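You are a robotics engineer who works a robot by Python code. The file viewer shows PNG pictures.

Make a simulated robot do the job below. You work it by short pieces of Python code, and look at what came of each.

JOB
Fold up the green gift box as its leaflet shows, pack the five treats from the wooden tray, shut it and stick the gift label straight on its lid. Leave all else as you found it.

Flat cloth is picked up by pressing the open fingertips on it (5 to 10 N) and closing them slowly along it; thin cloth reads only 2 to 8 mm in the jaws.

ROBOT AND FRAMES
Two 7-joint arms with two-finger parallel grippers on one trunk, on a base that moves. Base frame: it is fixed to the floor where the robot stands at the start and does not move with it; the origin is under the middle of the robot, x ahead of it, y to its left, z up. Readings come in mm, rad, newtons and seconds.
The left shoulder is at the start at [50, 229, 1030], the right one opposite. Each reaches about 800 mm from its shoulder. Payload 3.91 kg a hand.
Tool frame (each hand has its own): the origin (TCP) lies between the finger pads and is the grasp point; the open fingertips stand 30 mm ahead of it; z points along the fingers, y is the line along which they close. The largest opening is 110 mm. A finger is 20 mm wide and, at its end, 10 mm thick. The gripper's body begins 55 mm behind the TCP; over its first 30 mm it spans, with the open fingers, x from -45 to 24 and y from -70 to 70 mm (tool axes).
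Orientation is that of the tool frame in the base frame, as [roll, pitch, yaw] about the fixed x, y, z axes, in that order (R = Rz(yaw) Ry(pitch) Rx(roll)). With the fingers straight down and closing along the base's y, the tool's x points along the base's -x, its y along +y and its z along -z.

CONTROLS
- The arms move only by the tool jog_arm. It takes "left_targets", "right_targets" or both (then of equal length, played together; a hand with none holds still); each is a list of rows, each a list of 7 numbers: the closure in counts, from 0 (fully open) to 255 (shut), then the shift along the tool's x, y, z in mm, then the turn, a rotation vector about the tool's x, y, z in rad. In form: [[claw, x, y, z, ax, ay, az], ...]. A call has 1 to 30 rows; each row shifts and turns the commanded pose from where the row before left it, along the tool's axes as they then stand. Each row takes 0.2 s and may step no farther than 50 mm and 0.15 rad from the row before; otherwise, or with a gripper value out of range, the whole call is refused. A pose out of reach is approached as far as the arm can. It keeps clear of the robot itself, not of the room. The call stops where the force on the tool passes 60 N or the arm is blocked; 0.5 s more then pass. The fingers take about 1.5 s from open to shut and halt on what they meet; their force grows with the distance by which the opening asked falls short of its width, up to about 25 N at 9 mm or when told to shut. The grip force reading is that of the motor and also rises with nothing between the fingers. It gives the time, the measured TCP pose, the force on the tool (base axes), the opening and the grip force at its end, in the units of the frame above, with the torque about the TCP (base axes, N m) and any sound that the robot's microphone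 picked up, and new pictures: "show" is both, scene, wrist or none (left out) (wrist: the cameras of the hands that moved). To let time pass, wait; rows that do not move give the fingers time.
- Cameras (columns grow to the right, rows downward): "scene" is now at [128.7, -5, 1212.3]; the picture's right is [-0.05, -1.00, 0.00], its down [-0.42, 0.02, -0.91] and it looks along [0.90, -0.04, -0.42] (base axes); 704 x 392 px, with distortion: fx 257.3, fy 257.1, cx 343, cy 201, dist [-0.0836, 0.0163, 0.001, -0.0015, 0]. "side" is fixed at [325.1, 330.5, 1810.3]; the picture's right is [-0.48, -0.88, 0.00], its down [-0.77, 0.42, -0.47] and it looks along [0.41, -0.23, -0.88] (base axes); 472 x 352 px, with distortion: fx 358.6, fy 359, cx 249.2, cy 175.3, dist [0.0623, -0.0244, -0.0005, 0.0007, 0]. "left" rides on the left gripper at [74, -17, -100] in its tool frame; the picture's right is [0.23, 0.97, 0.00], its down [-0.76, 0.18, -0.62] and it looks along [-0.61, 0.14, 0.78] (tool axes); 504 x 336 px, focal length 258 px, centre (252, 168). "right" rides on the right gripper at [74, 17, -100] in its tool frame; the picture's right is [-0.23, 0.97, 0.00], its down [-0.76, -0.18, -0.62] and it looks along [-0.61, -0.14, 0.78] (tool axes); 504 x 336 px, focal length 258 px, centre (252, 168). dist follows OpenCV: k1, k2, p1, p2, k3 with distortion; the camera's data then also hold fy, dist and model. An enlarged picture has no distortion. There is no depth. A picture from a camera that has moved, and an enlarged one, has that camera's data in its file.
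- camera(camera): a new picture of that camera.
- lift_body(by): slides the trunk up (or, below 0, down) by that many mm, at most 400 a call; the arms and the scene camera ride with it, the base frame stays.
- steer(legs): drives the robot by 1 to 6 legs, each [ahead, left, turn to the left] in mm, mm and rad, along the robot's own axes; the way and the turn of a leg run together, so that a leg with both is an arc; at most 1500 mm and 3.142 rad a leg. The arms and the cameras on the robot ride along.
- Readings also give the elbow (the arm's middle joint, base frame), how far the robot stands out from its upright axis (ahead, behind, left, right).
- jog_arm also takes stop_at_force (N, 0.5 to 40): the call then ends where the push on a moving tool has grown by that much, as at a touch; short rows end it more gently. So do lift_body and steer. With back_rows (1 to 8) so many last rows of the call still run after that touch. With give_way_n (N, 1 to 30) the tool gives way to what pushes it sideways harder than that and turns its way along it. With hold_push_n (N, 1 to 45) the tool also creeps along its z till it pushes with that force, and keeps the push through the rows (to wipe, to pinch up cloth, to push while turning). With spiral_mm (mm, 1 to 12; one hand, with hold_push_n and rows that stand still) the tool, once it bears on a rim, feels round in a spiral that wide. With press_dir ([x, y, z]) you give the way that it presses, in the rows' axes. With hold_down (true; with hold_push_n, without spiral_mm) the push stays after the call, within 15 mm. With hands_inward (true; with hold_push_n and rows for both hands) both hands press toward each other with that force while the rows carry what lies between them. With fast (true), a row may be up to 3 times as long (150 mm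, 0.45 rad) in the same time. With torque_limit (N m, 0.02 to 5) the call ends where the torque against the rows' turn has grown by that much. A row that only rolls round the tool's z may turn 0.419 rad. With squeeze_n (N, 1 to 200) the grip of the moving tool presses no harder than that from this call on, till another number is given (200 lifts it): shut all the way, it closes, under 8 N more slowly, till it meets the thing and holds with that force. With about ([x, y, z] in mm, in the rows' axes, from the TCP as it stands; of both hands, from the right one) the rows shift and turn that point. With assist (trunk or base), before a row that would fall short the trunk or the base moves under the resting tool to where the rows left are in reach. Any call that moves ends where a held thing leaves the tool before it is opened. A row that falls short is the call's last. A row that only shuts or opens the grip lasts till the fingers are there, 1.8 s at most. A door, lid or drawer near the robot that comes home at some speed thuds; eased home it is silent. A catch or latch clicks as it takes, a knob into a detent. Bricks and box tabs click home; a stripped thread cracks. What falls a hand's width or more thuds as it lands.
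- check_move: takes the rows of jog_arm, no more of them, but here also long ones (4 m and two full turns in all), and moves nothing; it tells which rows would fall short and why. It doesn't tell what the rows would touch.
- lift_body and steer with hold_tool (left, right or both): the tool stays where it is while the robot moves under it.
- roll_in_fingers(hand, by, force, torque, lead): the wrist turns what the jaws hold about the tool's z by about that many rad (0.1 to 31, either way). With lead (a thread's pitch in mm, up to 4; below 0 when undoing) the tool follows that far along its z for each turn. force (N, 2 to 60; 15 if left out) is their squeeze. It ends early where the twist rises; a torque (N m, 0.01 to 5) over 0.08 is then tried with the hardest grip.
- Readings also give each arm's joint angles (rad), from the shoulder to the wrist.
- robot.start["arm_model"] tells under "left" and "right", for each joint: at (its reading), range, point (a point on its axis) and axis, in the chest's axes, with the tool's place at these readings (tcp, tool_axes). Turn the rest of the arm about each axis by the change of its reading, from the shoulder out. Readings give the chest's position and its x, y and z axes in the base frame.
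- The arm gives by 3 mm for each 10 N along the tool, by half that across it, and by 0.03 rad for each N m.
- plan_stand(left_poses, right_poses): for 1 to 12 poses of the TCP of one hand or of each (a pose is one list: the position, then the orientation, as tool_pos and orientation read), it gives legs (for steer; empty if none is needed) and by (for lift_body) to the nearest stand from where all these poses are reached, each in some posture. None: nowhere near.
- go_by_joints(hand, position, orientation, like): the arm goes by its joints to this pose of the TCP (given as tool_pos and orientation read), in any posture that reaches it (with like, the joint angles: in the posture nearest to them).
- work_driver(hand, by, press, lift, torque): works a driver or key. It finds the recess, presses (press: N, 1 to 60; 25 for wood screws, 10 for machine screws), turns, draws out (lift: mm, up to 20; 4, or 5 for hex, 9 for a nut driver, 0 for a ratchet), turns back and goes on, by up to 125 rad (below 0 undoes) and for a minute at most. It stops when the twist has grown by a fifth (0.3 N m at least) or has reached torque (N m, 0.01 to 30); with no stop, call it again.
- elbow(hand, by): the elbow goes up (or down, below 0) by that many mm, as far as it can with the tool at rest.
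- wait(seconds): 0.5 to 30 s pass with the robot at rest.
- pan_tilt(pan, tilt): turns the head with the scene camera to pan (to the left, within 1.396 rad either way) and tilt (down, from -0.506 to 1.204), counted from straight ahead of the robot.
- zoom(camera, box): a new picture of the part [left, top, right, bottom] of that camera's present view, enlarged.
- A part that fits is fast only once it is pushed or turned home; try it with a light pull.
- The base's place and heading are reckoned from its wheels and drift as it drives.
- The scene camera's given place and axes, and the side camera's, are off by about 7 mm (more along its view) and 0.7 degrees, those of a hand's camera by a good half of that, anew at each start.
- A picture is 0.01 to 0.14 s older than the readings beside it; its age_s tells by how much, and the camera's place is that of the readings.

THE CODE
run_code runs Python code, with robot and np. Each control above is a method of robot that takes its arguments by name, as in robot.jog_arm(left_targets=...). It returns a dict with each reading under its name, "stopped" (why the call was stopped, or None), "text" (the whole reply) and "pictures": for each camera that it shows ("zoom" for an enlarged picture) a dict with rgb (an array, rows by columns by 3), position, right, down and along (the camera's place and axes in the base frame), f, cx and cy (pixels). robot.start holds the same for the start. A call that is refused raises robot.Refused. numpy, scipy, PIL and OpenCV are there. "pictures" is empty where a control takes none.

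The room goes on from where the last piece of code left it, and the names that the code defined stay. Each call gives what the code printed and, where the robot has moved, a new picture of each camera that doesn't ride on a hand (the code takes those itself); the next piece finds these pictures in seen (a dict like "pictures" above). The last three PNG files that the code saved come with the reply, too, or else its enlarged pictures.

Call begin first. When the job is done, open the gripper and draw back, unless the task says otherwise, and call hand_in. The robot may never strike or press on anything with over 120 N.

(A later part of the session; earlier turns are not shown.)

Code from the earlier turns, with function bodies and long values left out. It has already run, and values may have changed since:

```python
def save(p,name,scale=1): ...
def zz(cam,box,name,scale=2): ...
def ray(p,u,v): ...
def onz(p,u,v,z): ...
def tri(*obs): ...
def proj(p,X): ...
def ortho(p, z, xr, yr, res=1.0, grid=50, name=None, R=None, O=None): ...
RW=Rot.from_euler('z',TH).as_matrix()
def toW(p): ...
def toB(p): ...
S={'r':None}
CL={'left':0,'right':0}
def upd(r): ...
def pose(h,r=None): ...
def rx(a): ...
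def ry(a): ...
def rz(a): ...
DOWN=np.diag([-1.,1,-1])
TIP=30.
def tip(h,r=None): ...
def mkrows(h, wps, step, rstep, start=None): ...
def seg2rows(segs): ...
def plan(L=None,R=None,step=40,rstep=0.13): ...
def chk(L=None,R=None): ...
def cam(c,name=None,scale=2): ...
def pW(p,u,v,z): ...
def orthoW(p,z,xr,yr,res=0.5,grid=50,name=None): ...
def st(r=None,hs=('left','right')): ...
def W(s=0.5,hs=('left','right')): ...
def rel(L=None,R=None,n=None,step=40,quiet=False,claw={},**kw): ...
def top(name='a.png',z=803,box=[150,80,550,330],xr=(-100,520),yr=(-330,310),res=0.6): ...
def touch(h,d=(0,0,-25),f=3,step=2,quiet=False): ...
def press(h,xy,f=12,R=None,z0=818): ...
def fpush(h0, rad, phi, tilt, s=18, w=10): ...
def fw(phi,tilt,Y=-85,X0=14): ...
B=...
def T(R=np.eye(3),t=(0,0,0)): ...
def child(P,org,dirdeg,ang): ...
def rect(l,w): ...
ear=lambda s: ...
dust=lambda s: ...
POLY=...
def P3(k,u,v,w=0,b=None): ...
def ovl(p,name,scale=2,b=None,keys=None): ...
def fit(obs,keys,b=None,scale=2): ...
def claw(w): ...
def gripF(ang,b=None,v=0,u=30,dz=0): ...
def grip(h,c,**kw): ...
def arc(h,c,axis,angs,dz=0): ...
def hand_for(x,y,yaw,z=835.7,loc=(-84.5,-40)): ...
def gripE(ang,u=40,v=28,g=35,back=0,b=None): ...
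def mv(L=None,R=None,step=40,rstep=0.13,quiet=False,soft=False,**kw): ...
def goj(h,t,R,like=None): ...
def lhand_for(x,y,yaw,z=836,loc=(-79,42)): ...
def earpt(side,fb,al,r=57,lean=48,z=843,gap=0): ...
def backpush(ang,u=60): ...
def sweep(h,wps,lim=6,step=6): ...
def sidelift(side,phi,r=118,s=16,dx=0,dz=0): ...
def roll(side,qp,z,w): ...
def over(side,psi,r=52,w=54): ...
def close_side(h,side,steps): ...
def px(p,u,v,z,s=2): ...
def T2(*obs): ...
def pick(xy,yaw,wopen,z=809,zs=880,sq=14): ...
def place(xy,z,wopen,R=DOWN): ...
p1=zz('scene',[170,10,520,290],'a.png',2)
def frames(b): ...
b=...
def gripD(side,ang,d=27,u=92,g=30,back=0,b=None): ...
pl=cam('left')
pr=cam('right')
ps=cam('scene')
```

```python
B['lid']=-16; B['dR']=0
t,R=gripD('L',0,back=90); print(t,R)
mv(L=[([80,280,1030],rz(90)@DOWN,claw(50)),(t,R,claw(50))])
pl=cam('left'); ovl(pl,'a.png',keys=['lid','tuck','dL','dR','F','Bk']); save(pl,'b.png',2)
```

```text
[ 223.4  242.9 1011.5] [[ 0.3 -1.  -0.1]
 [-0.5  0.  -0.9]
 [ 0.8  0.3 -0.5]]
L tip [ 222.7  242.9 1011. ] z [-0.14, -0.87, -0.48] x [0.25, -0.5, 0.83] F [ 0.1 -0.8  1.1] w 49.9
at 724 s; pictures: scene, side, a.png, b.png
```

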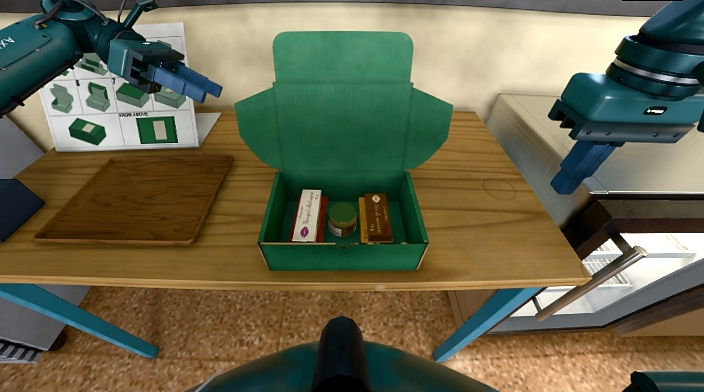

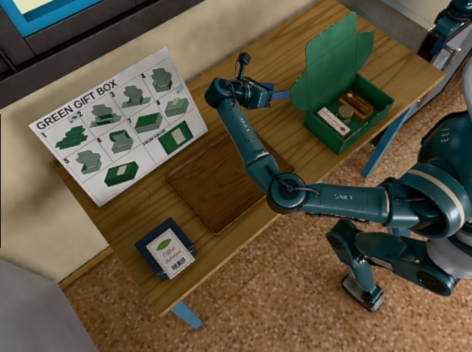

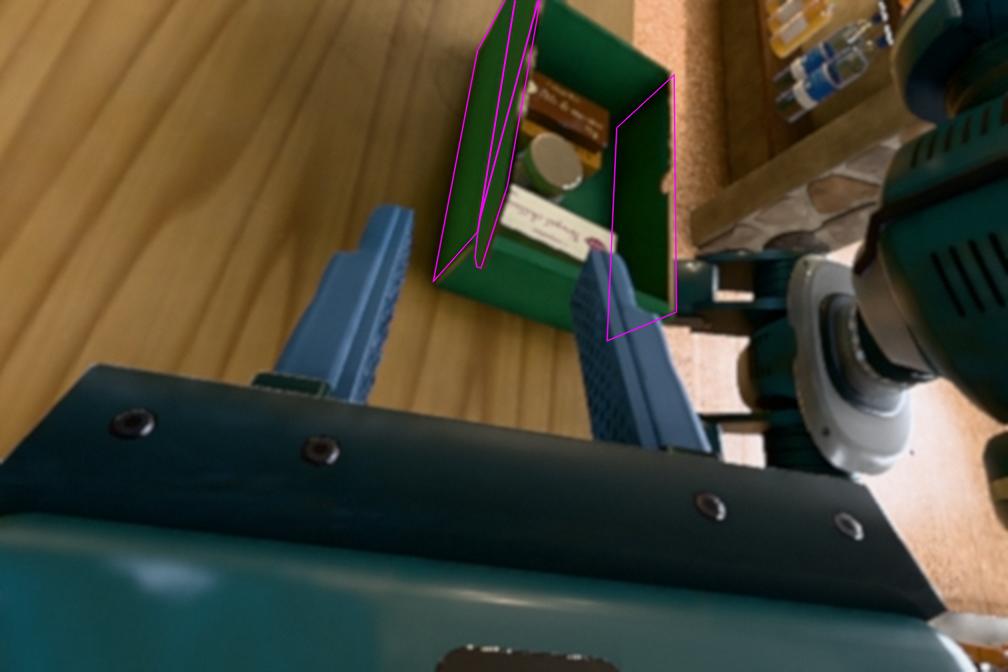

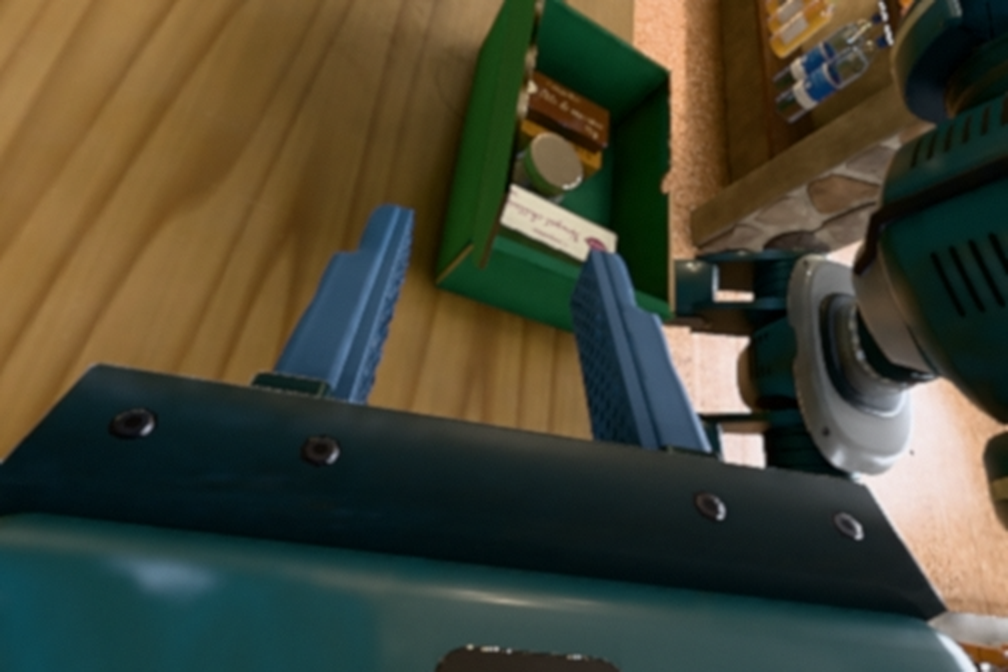

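```python
t,R=gripD('L',0,back=0)
mv(L=[(t,R,claw(30))],step=20)
pl=cam('left'); ovl(pl,'a.png',keys=['lid','tuck','dL','dR','F','Bk']); 
zz('left',[170,40,340,200],'b.png')
```

```text
L tip [210.7 166.2 969.1] z [-0.15, -0.86, -0.48] x [0.25, -0.5, 0.83] F [-0.6  0.4 -0.4] w 30.0
at 726 s; pictures: scene, side, a.png, b.png
```

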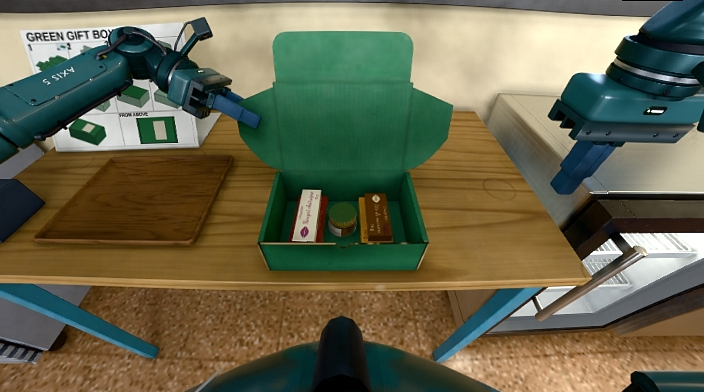

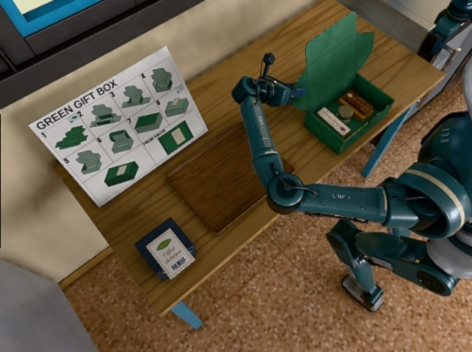

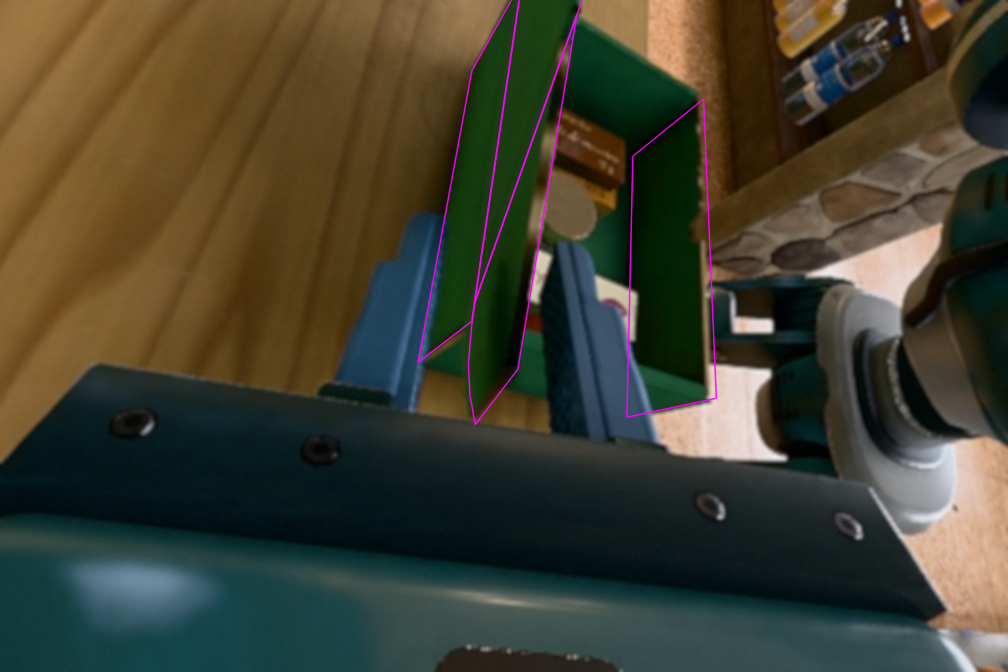

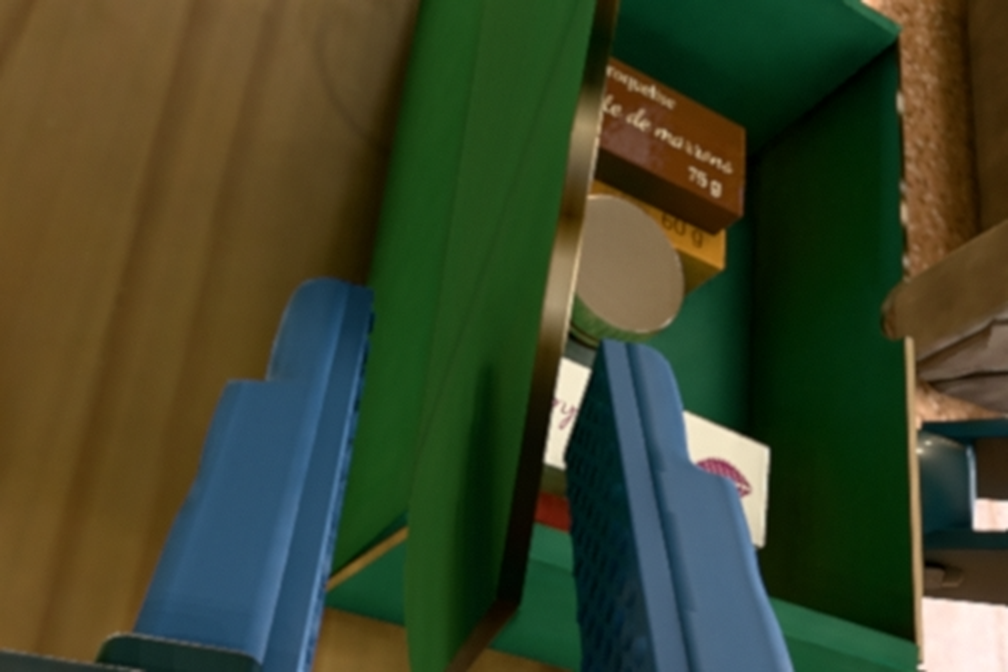

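```python
grip('left',255); W(0.5,('left',))
ok=sweep('left',[[gripD('L',a-7.5),gripD('L',a)] for a in (15,30,45,60,75,90)],lim=6,step=10)
ps=cam('scene'); b=dict(B); b['dL']=90; ovl(ps,'a.png',b=b,keys=['lid','tuck','dL','dR','F','Bk'])
pl=cam('left'); ovl(pl,'b.png',b=b,keys=['lid','tuck','dL','dR','F','Bk'])
```

```text
L tip [210.5 166.2 969.3] z [-0.15, -0.87, -0.48] x [0.25, -0.5, 0.83] F [-2.3 -0.5  0. ] w 2.2
[204.  163.2 972.5] F [0.2 2.4 1.9] []
[198.  161.1 972.9] F [0.5 1.2 6.2] []
FORCE LIMIT
at 730 s; pictures: scene, side, a.png, b.png
```

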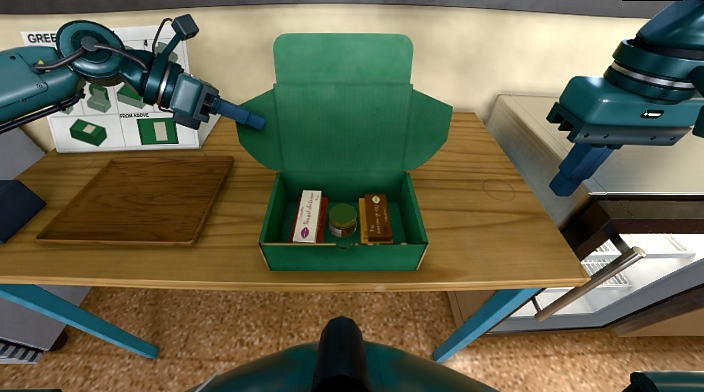

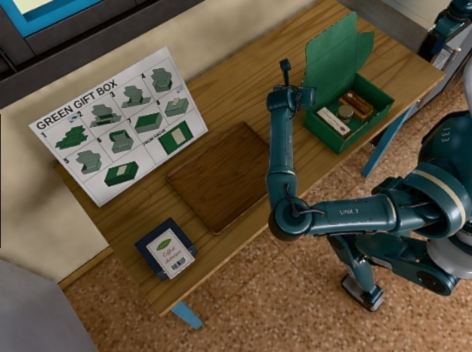

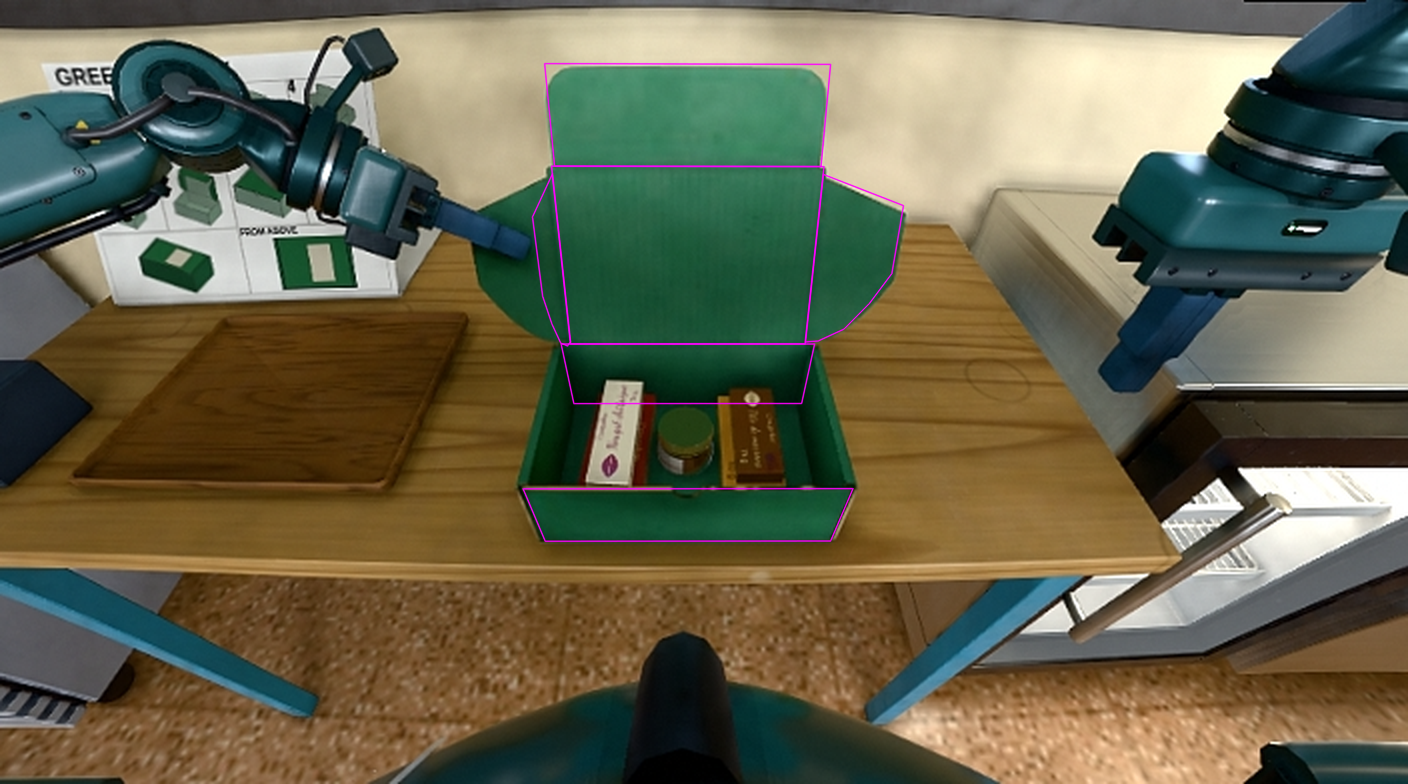

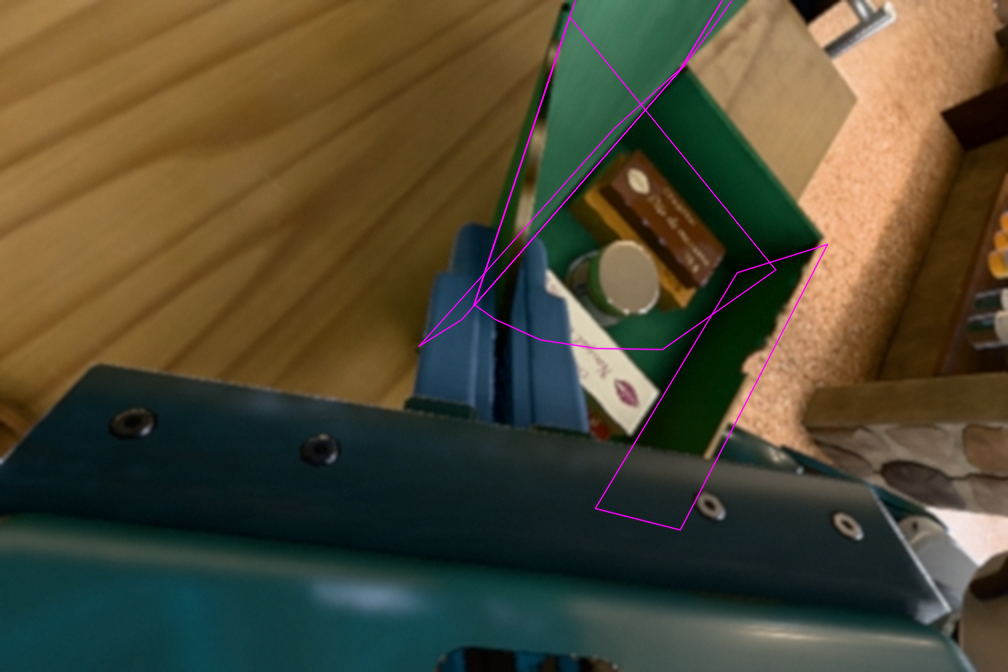

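```python
OFF={'left':np.zeros(3),'right':np.zeros(3)}
def force(h,r=None): return np.array((r or S['r'])[h+'_contact_force'])@RW
def sweepF(h,wps,lim=12,step=10,gain=0.12,verbose=True):
    k=h[0].upper()
    for w in wps:
        w=w if isinstance(w,list) else [w]
        F=force(h); OFF[h]=OFF[h]+gain*np.where(np.abs(F)>1.5,F,0)
        r=mv(**{k:[(x[0]+OFF[h],)+tuple(x[1:]) for x in w]},step=step,quiet=True); F=force(h)
        if verbose: print(tip(h),'F',F,'off',OFF[h],'w',r[h+'_width'], [l[:80] for l in r['text'].split('\n') if 'sound' in l or 'click' in l or 'heard' in l])
        if np.linalg.norm(F)>lim: print('FORCE LIMIT'); return False
    return True
ok=sweepF('left',[[gripD('L',a-7.5),gripD('L',a)] for a in (45,60,75,90)])
ps=cam('scene'); b=dict(B); b['dL']=90; ovl(ps,'a.png',b=b,keys=['lid','tuck','dL','dR','F','Bk'])
pl=cam('left'); ovl(pl,'b.png',b=b,keys=['lid','tuck','dL','dR','F','Bk'])
```

```text
[192.3 157.6 975.6] F [ 1.6 -0.1  3.3] off [0.  0.  0.7] w 2.2 []
[187.6 151.1 976.7] F [2.2 1.9 4.7] off [0.2 0.  1.1] w 2.2 []
[185.9 146.7 976.7] F [0.3 1.9 4.3] off [0.5 0.2 1.7] w 2.2 []
[184.1 137.5 977. ] F [-0.3  1.6  2.5] off [0.5 0.5 2.2] w 2.2 []
at 734 s; pictures: scene, side, a.png, b.png
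```

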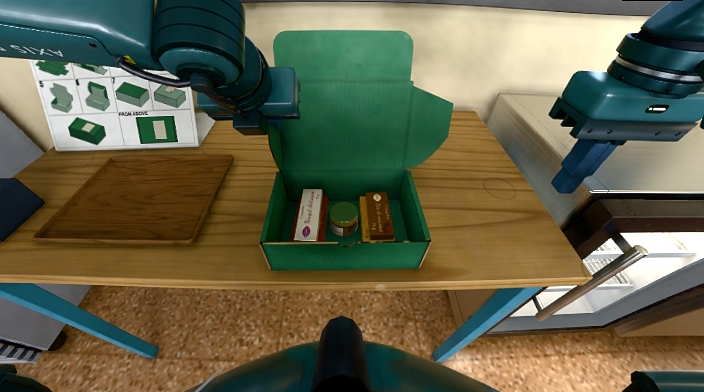

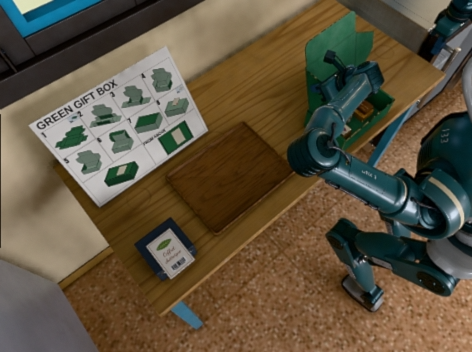

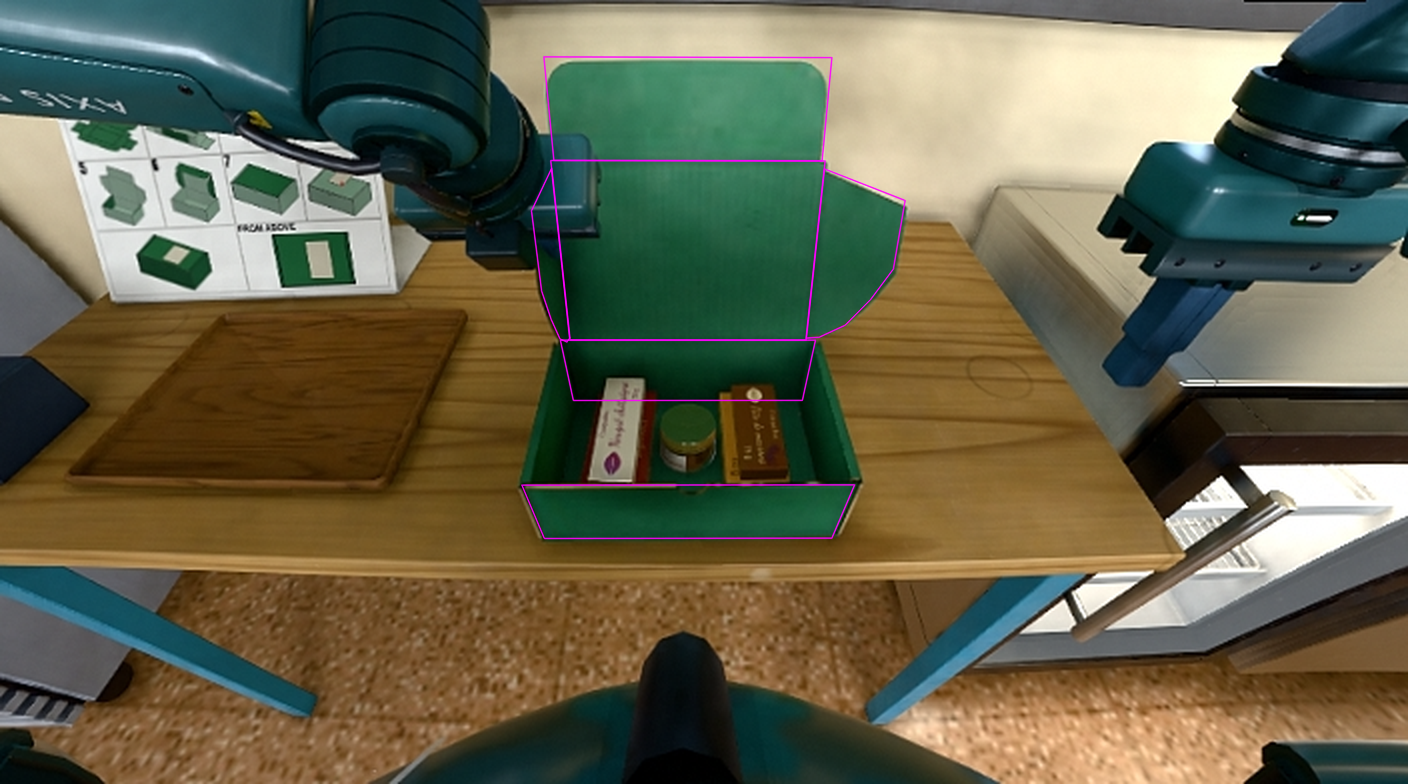

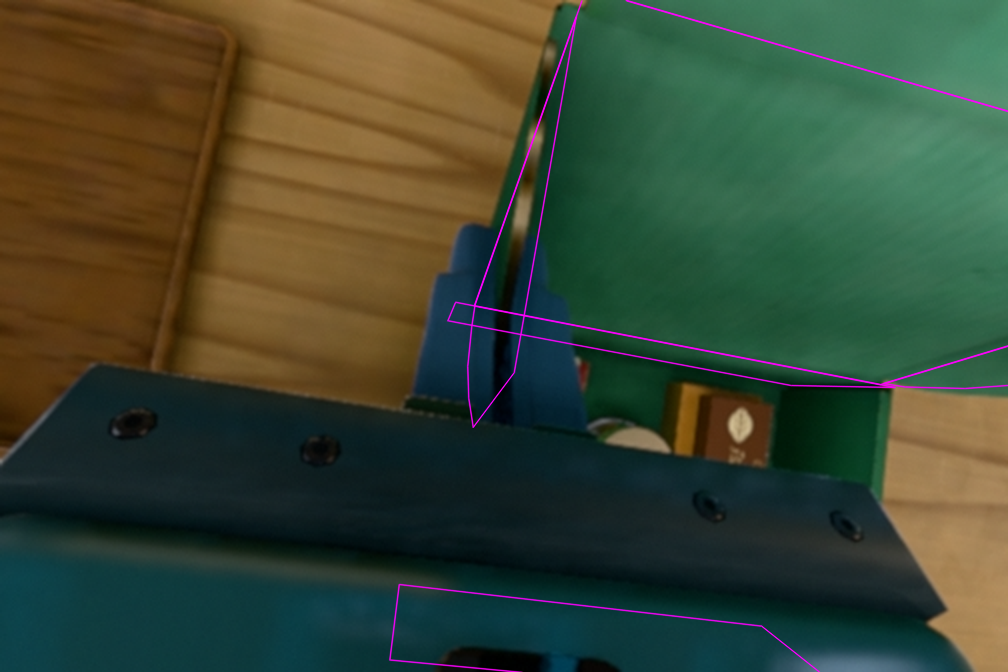

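```python
ok=sweepF('left',[[gripD('L',a-6),gripD('L',a)] for a in (102,114,126)])
pl=cam('left'); b=dict(B); b['dL']=126; ovl(pl,'b.png',b=b,keys=['lid','tuck','dL','dR','F','Bk'])
ps=cam('scene'); ovl(ps,'a.png',b=b,keys=['lid','tuck','dL','dR','F','Bk'])
print(S['r']['left_joint angles'])
```

```text
[184.7 132.8 976.7] F [ 0.6  0.1 -2.1] off [0.5 0.6 2.5] w 2.2 []
[187.7 126.6 977.3] F [-0.1 -1.2 -3.1] off [0.5 0.6 2.3] w 2.2 []
[190.3 124.8 977.5] F [-0.7  0.7 -3.1] off [0.5 0.6 1.9] w 2.2 []
[2.196, 0.168, -1.946, 1.745, -1.656, 1.737, 1.95]
at 737 s; pictures: scene, side, b.png, a.png
```

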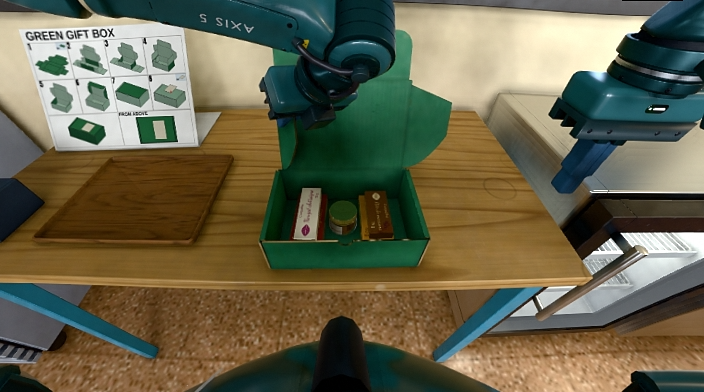

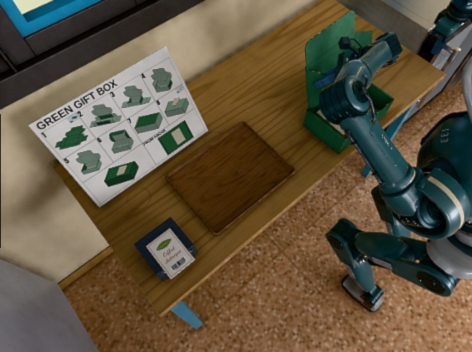

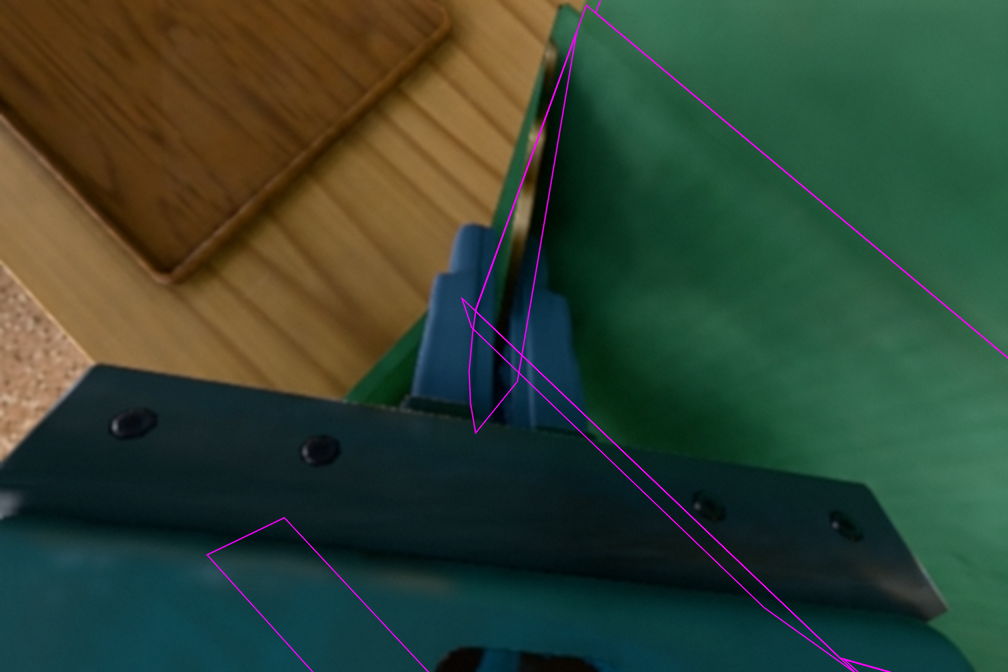

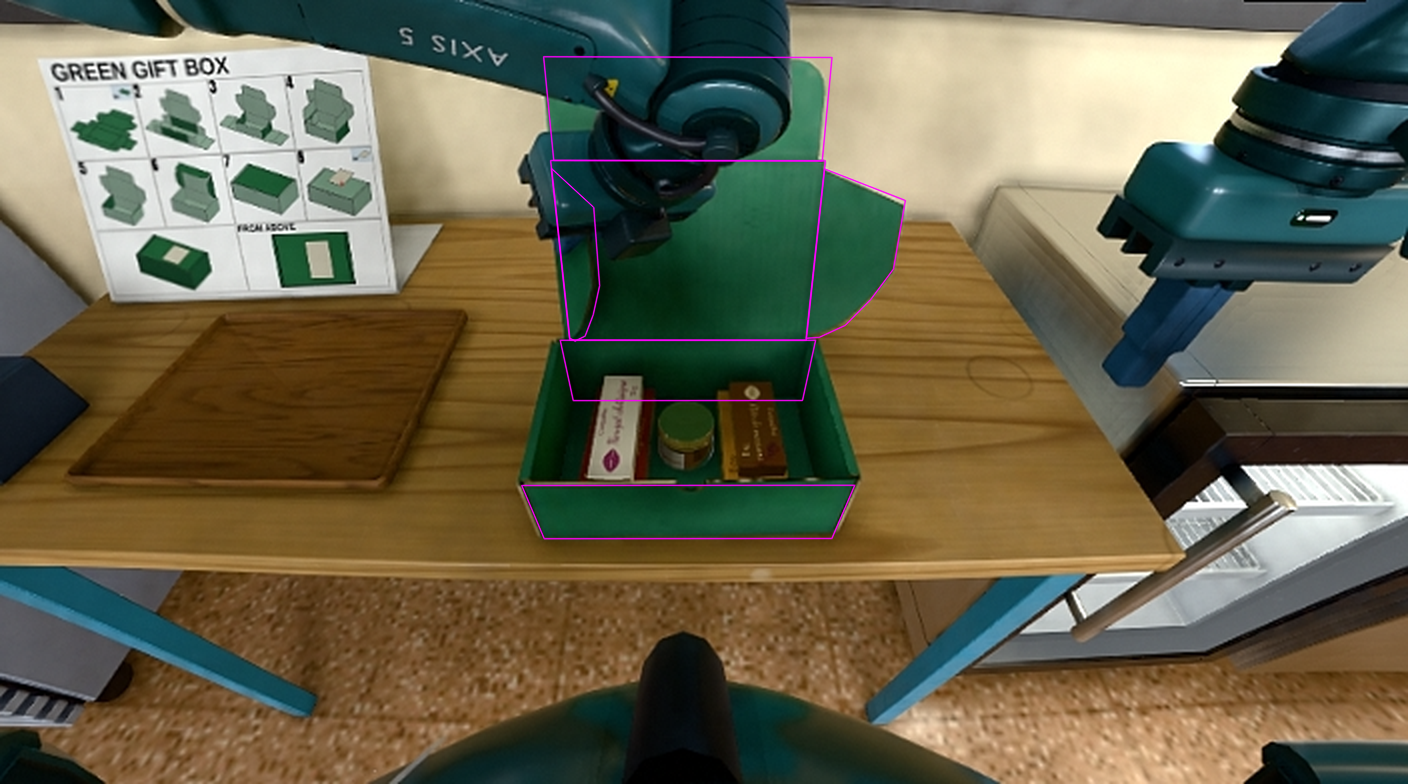

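```python
OFF['left'][2]-=0.8
ok=sweepF('left',[[gripD('L',a)] for a in (133,140)])
pl=cam('left','b.png')
ps=cam('scene'); b=dict(B); b['dL']=140; ovl(ps,'a.png',b=b,keys=['lid','tuck','dL','dR','F','Bk'])
if ok:
    ok=sweepF('left',[[gripD('L',a+6),gripD('L',a)] for a in (128,116,104,94)])
    grip('left',claw(24)); W(0.5,('left',))
    pl=cam('left'); b['dL']=94; ovl(pl,'c.png',b=b,keys=['lid','tuck','dL','dR','F','Bk'])
```

```text
[190.7 118.8 974.9] F [ 0.8  0.2 -1.4] off [0.5 0.6 0.7] w 2.2 []
[193.7 117.6 975.7] F [-0.5 -0.8 -0.2] off [0.5 0.6 0.7] w 2.2 []
[191.1 122.1 976.3] F [0.  0.1 3.1] off [0.5 0.6 0.7] w 2.2 []
[189.  127.7 976.7] F [1.6 0.9 3.1] off [0.5 0.6 1.1] w 2.2 []
[185.8 132.1 977.4] F [0.9 2.3 3.2] off [0.6 0.6 1.5] w 2.2 []
[184.1 135.7 977.2] F [-0.1  2.   1.2] off [0.6 0.9 1.9] w 2.2 []
L tip [184.1 135.7 977.3] z [0.67, 0.06, -0.74] x [0.74, 0.03, 0.67] F [-0.4 -0.4  0.8] w 24.5
at 742 s; pictures: scene, side, b.png, a.png, c.png
```

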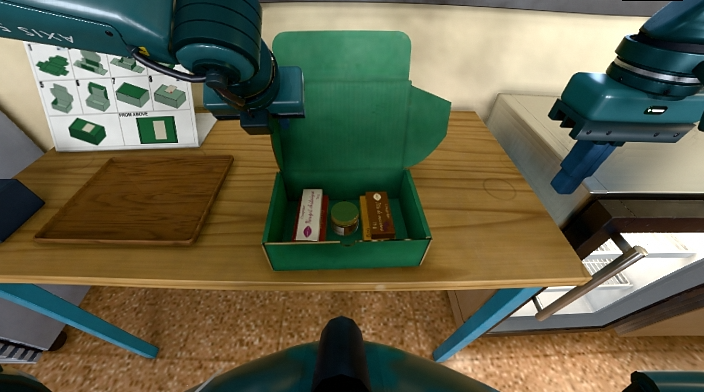

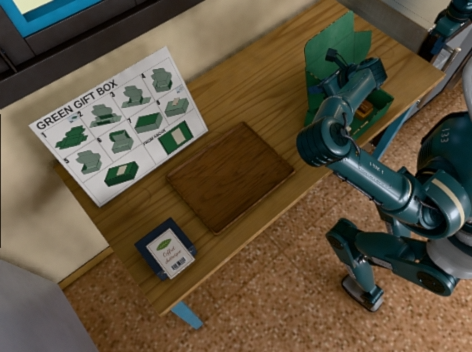

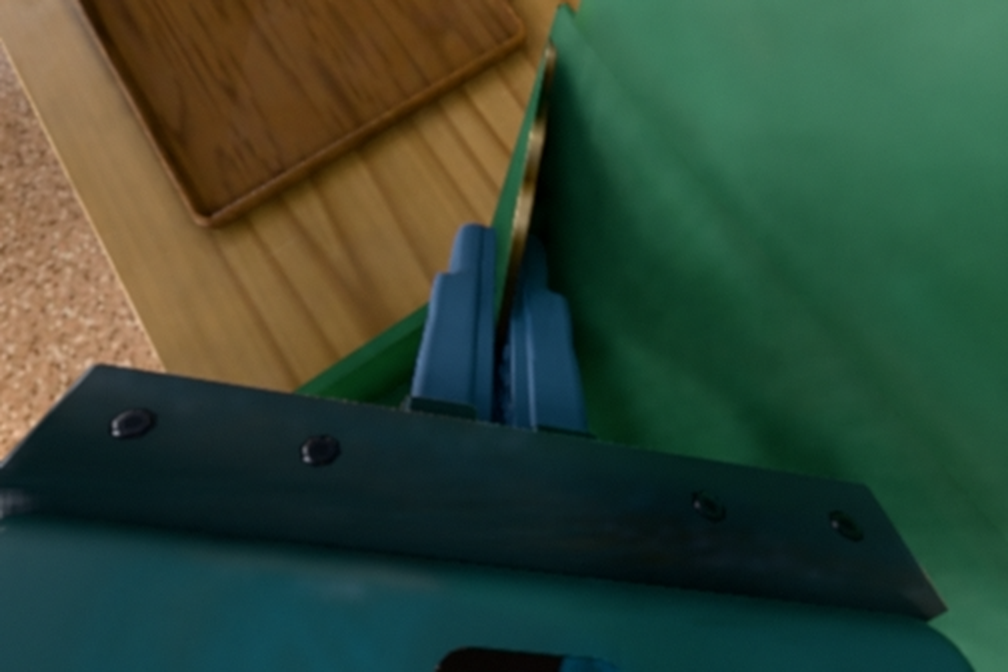

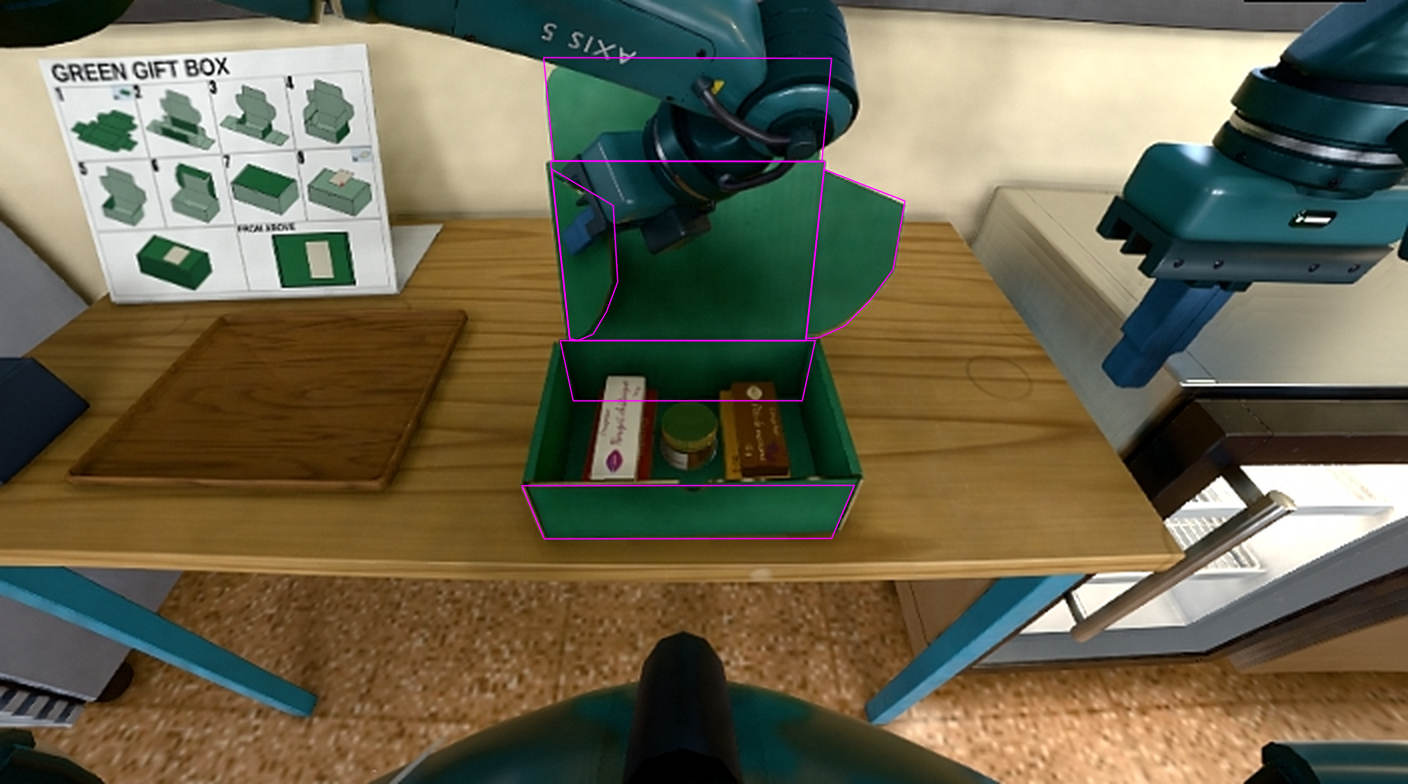

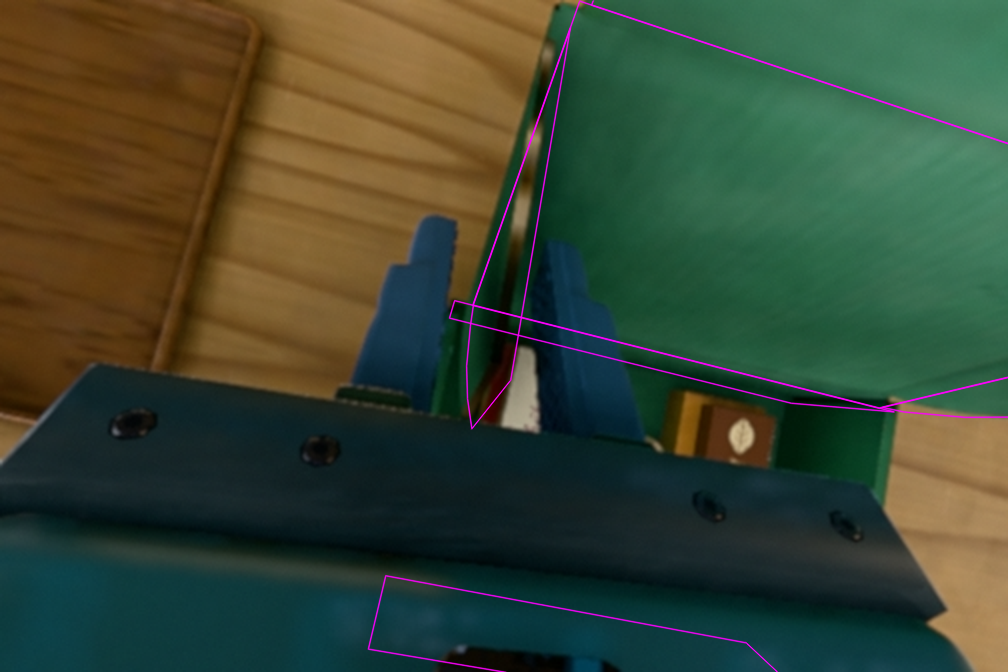

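```python
t,R=gripD('L',94,back=90)
mv(L=[(t+OFF['left'],R),([60,240,1060],R)],step=25)
B['dL']=92
ps=cam('scene'); ovl(ps,'a.png',keys=['lid','tuck','dL','dR','F','Bk'])
pz=zz('scene',[220,20,470,280],'b.png')
pl=cam('left'); ovl(pl,'c.png',keys=['lid','tuck','dL','dR','F','Bk'])
```

```text
L tip [  59.9  241.2 1060.6] z [0.68, 0.06, -0.73] x [0.73, 0.03, 0.68] F [-1.1 -0.2 -0.8] w 24.5
at 745 s; pictures: scene, side, a.png, b.png, c.png
```

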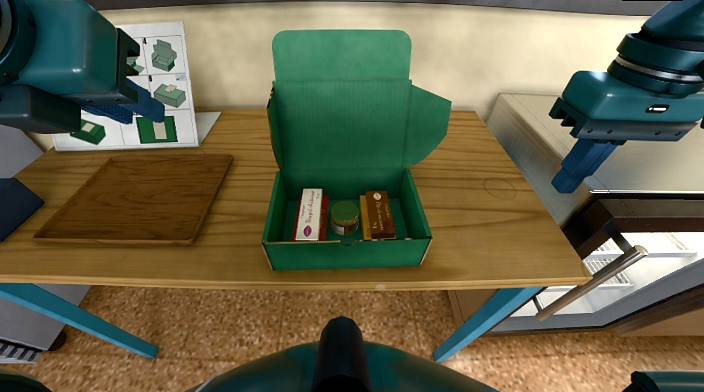

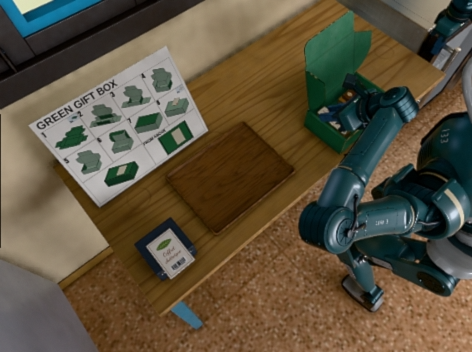

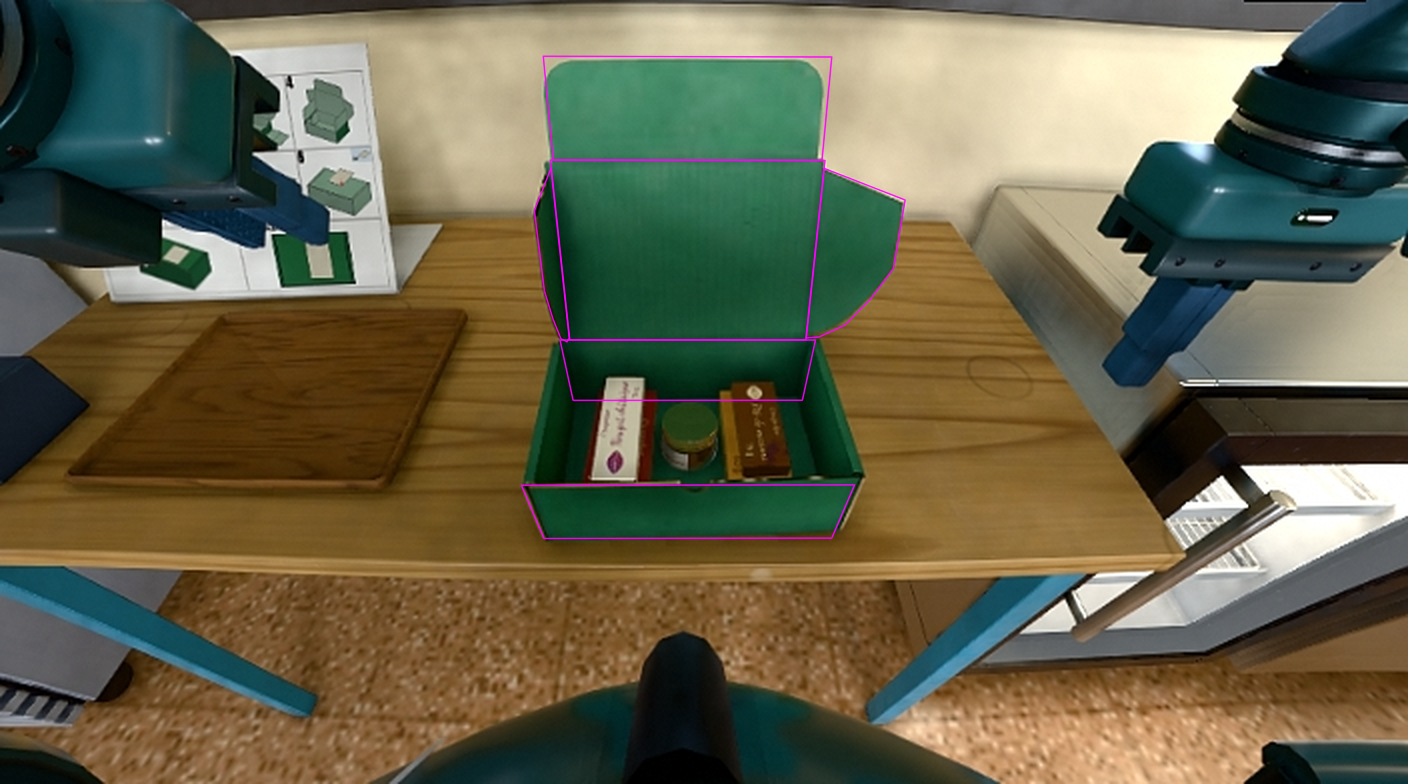

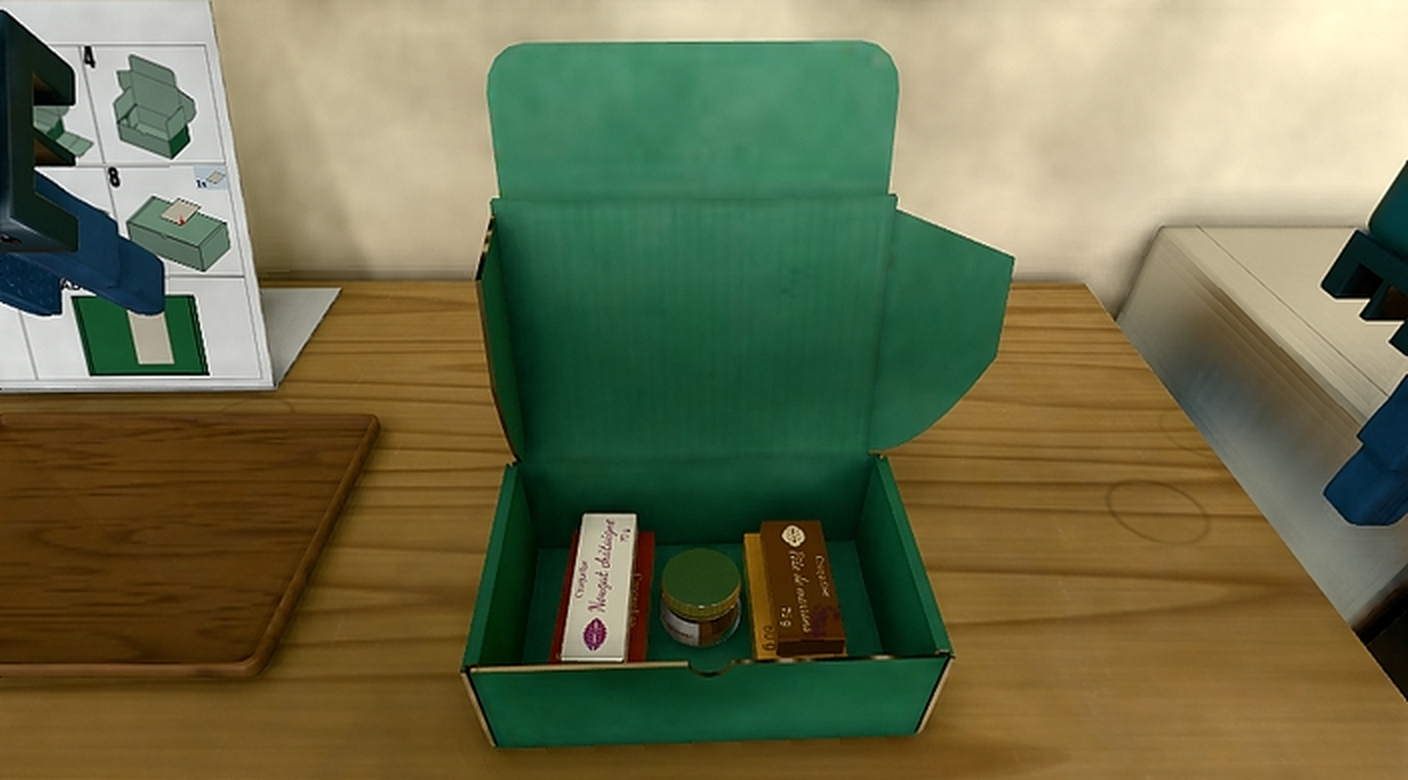

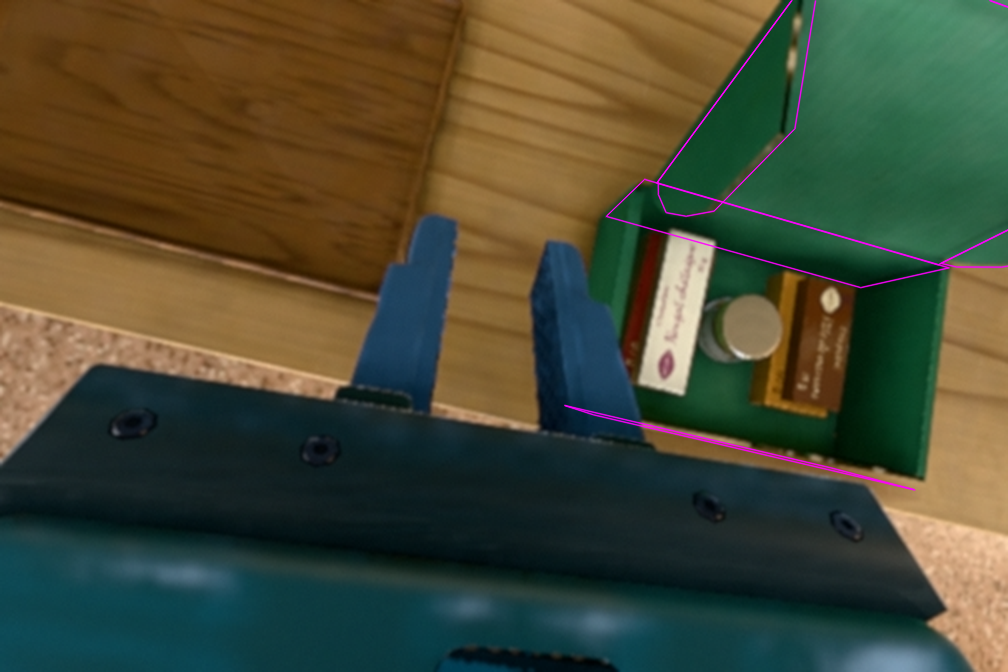

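```python
obs=[(pz,'F',(79,-119),(470,670)),(pz,'F',(79,119),(945,657)),(pz,'F',(0,-119),(497,745)),(pz,'F',(0,119),(917,734)),
(pz,'lid',(155,111.5),(493,198)),(pz,'lid',(155,-111.5),(895,195)),(pz,'dR',(71,126),(1014,259)),(pz,'dR',(71,68),(997,358)),(pz,'dL',(71,-126),(479,277))]
b=fit(obs,['x','y','yaw','lid','dL'])
print(robot.start['arm_model']['right'] if False else '')
t,R=gripD('R',0,back=90,b=b); print(t,R)
print(S['r']['right_joint angles'],S['r']['left_joint angles'])
for j in robot.start['arm_model']['right']['joints'] if 'joints' in robot.start['arm_model']['right'] else []: print(j['range'])
print(robot.start['arm_model']['right'].keys())
```

```text
{'x': 102.8, 'y': 25.3, 'yaw': 1.4, 'lid': -14.4, 'dL': 92.8} res mm [-1.6  0.   0.3  1.8  0.9  1.7 -3.3  3.  -0.7 -0.5  3.9 -1.   1.3 -6.7 -1.1 -4.9  0.   0.3]

[ 225.7 -186.8 1012.6] [[ 0.2  1.  -0.2]
 [ 0.5  0.   0.9]
 [ 0.8 -0.3 -0.5]]
[1.981, 1.161, -1.429, 2.115, 1.998, -1.913, 1.042] [2.644, 1.038, -1.813, 2.419, -1.45, 1.536, 1.384]
dict_keys(['at', 'range', 'point', 'axis', 'slides', 'tcp', 'tool_axes'])
at 745 s; pictures: none, as the robot has not moved
```

```python
for q in [(470,670),(945,657),(514,461),(880,455)]: print(px(pz,*q,881))
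print(robot.start['arm_model']['right']['range'])
B.update(x=104,y=26,yaw=2.0,lid=-15,dL=92)
mv(R=[([60,-300,1060],DOWN)])
try:
    goj('right',[80,-300,1060],rz(-90)@DOWN,like=[1.76,0.73,-1.2,1.83,-1.28,2.01,-3.0])
except robot.Refused as e: print(e)
```

```text
[ 18.3 140.6 881. ]
[ 26.  -95.6 881. ]
[181.3 147.1 881. ]
[187.3 -91.4 881. ]
[[-1.15192, 2.96706], [-0.40143, 2.56563], [-2.56563, 2.56563], [0.03491, 2.51327], [-2.86234, 2.86234], [-2.00713, 2.00713], [-3.00197, 3.00197]]
R tip [  60.9 -299.6 1061.6] z [-0.0, 0.0, -1.0] x [-1.0, -0.0, 0.0] F [-0.5 -0.2  0.2] w 0.2
R tip [  79.8 -300.3 1059.2] z [0.0, 0.0, -1.0] x [0.0, 1.0, 0.0] F [ 0.6 -0.2  0.1] w 0.2
[-0.195, 2.337, 0.49, 1.723, -0.799, 1.623, -1.122]
at 752 s; pictures: scene, side
```

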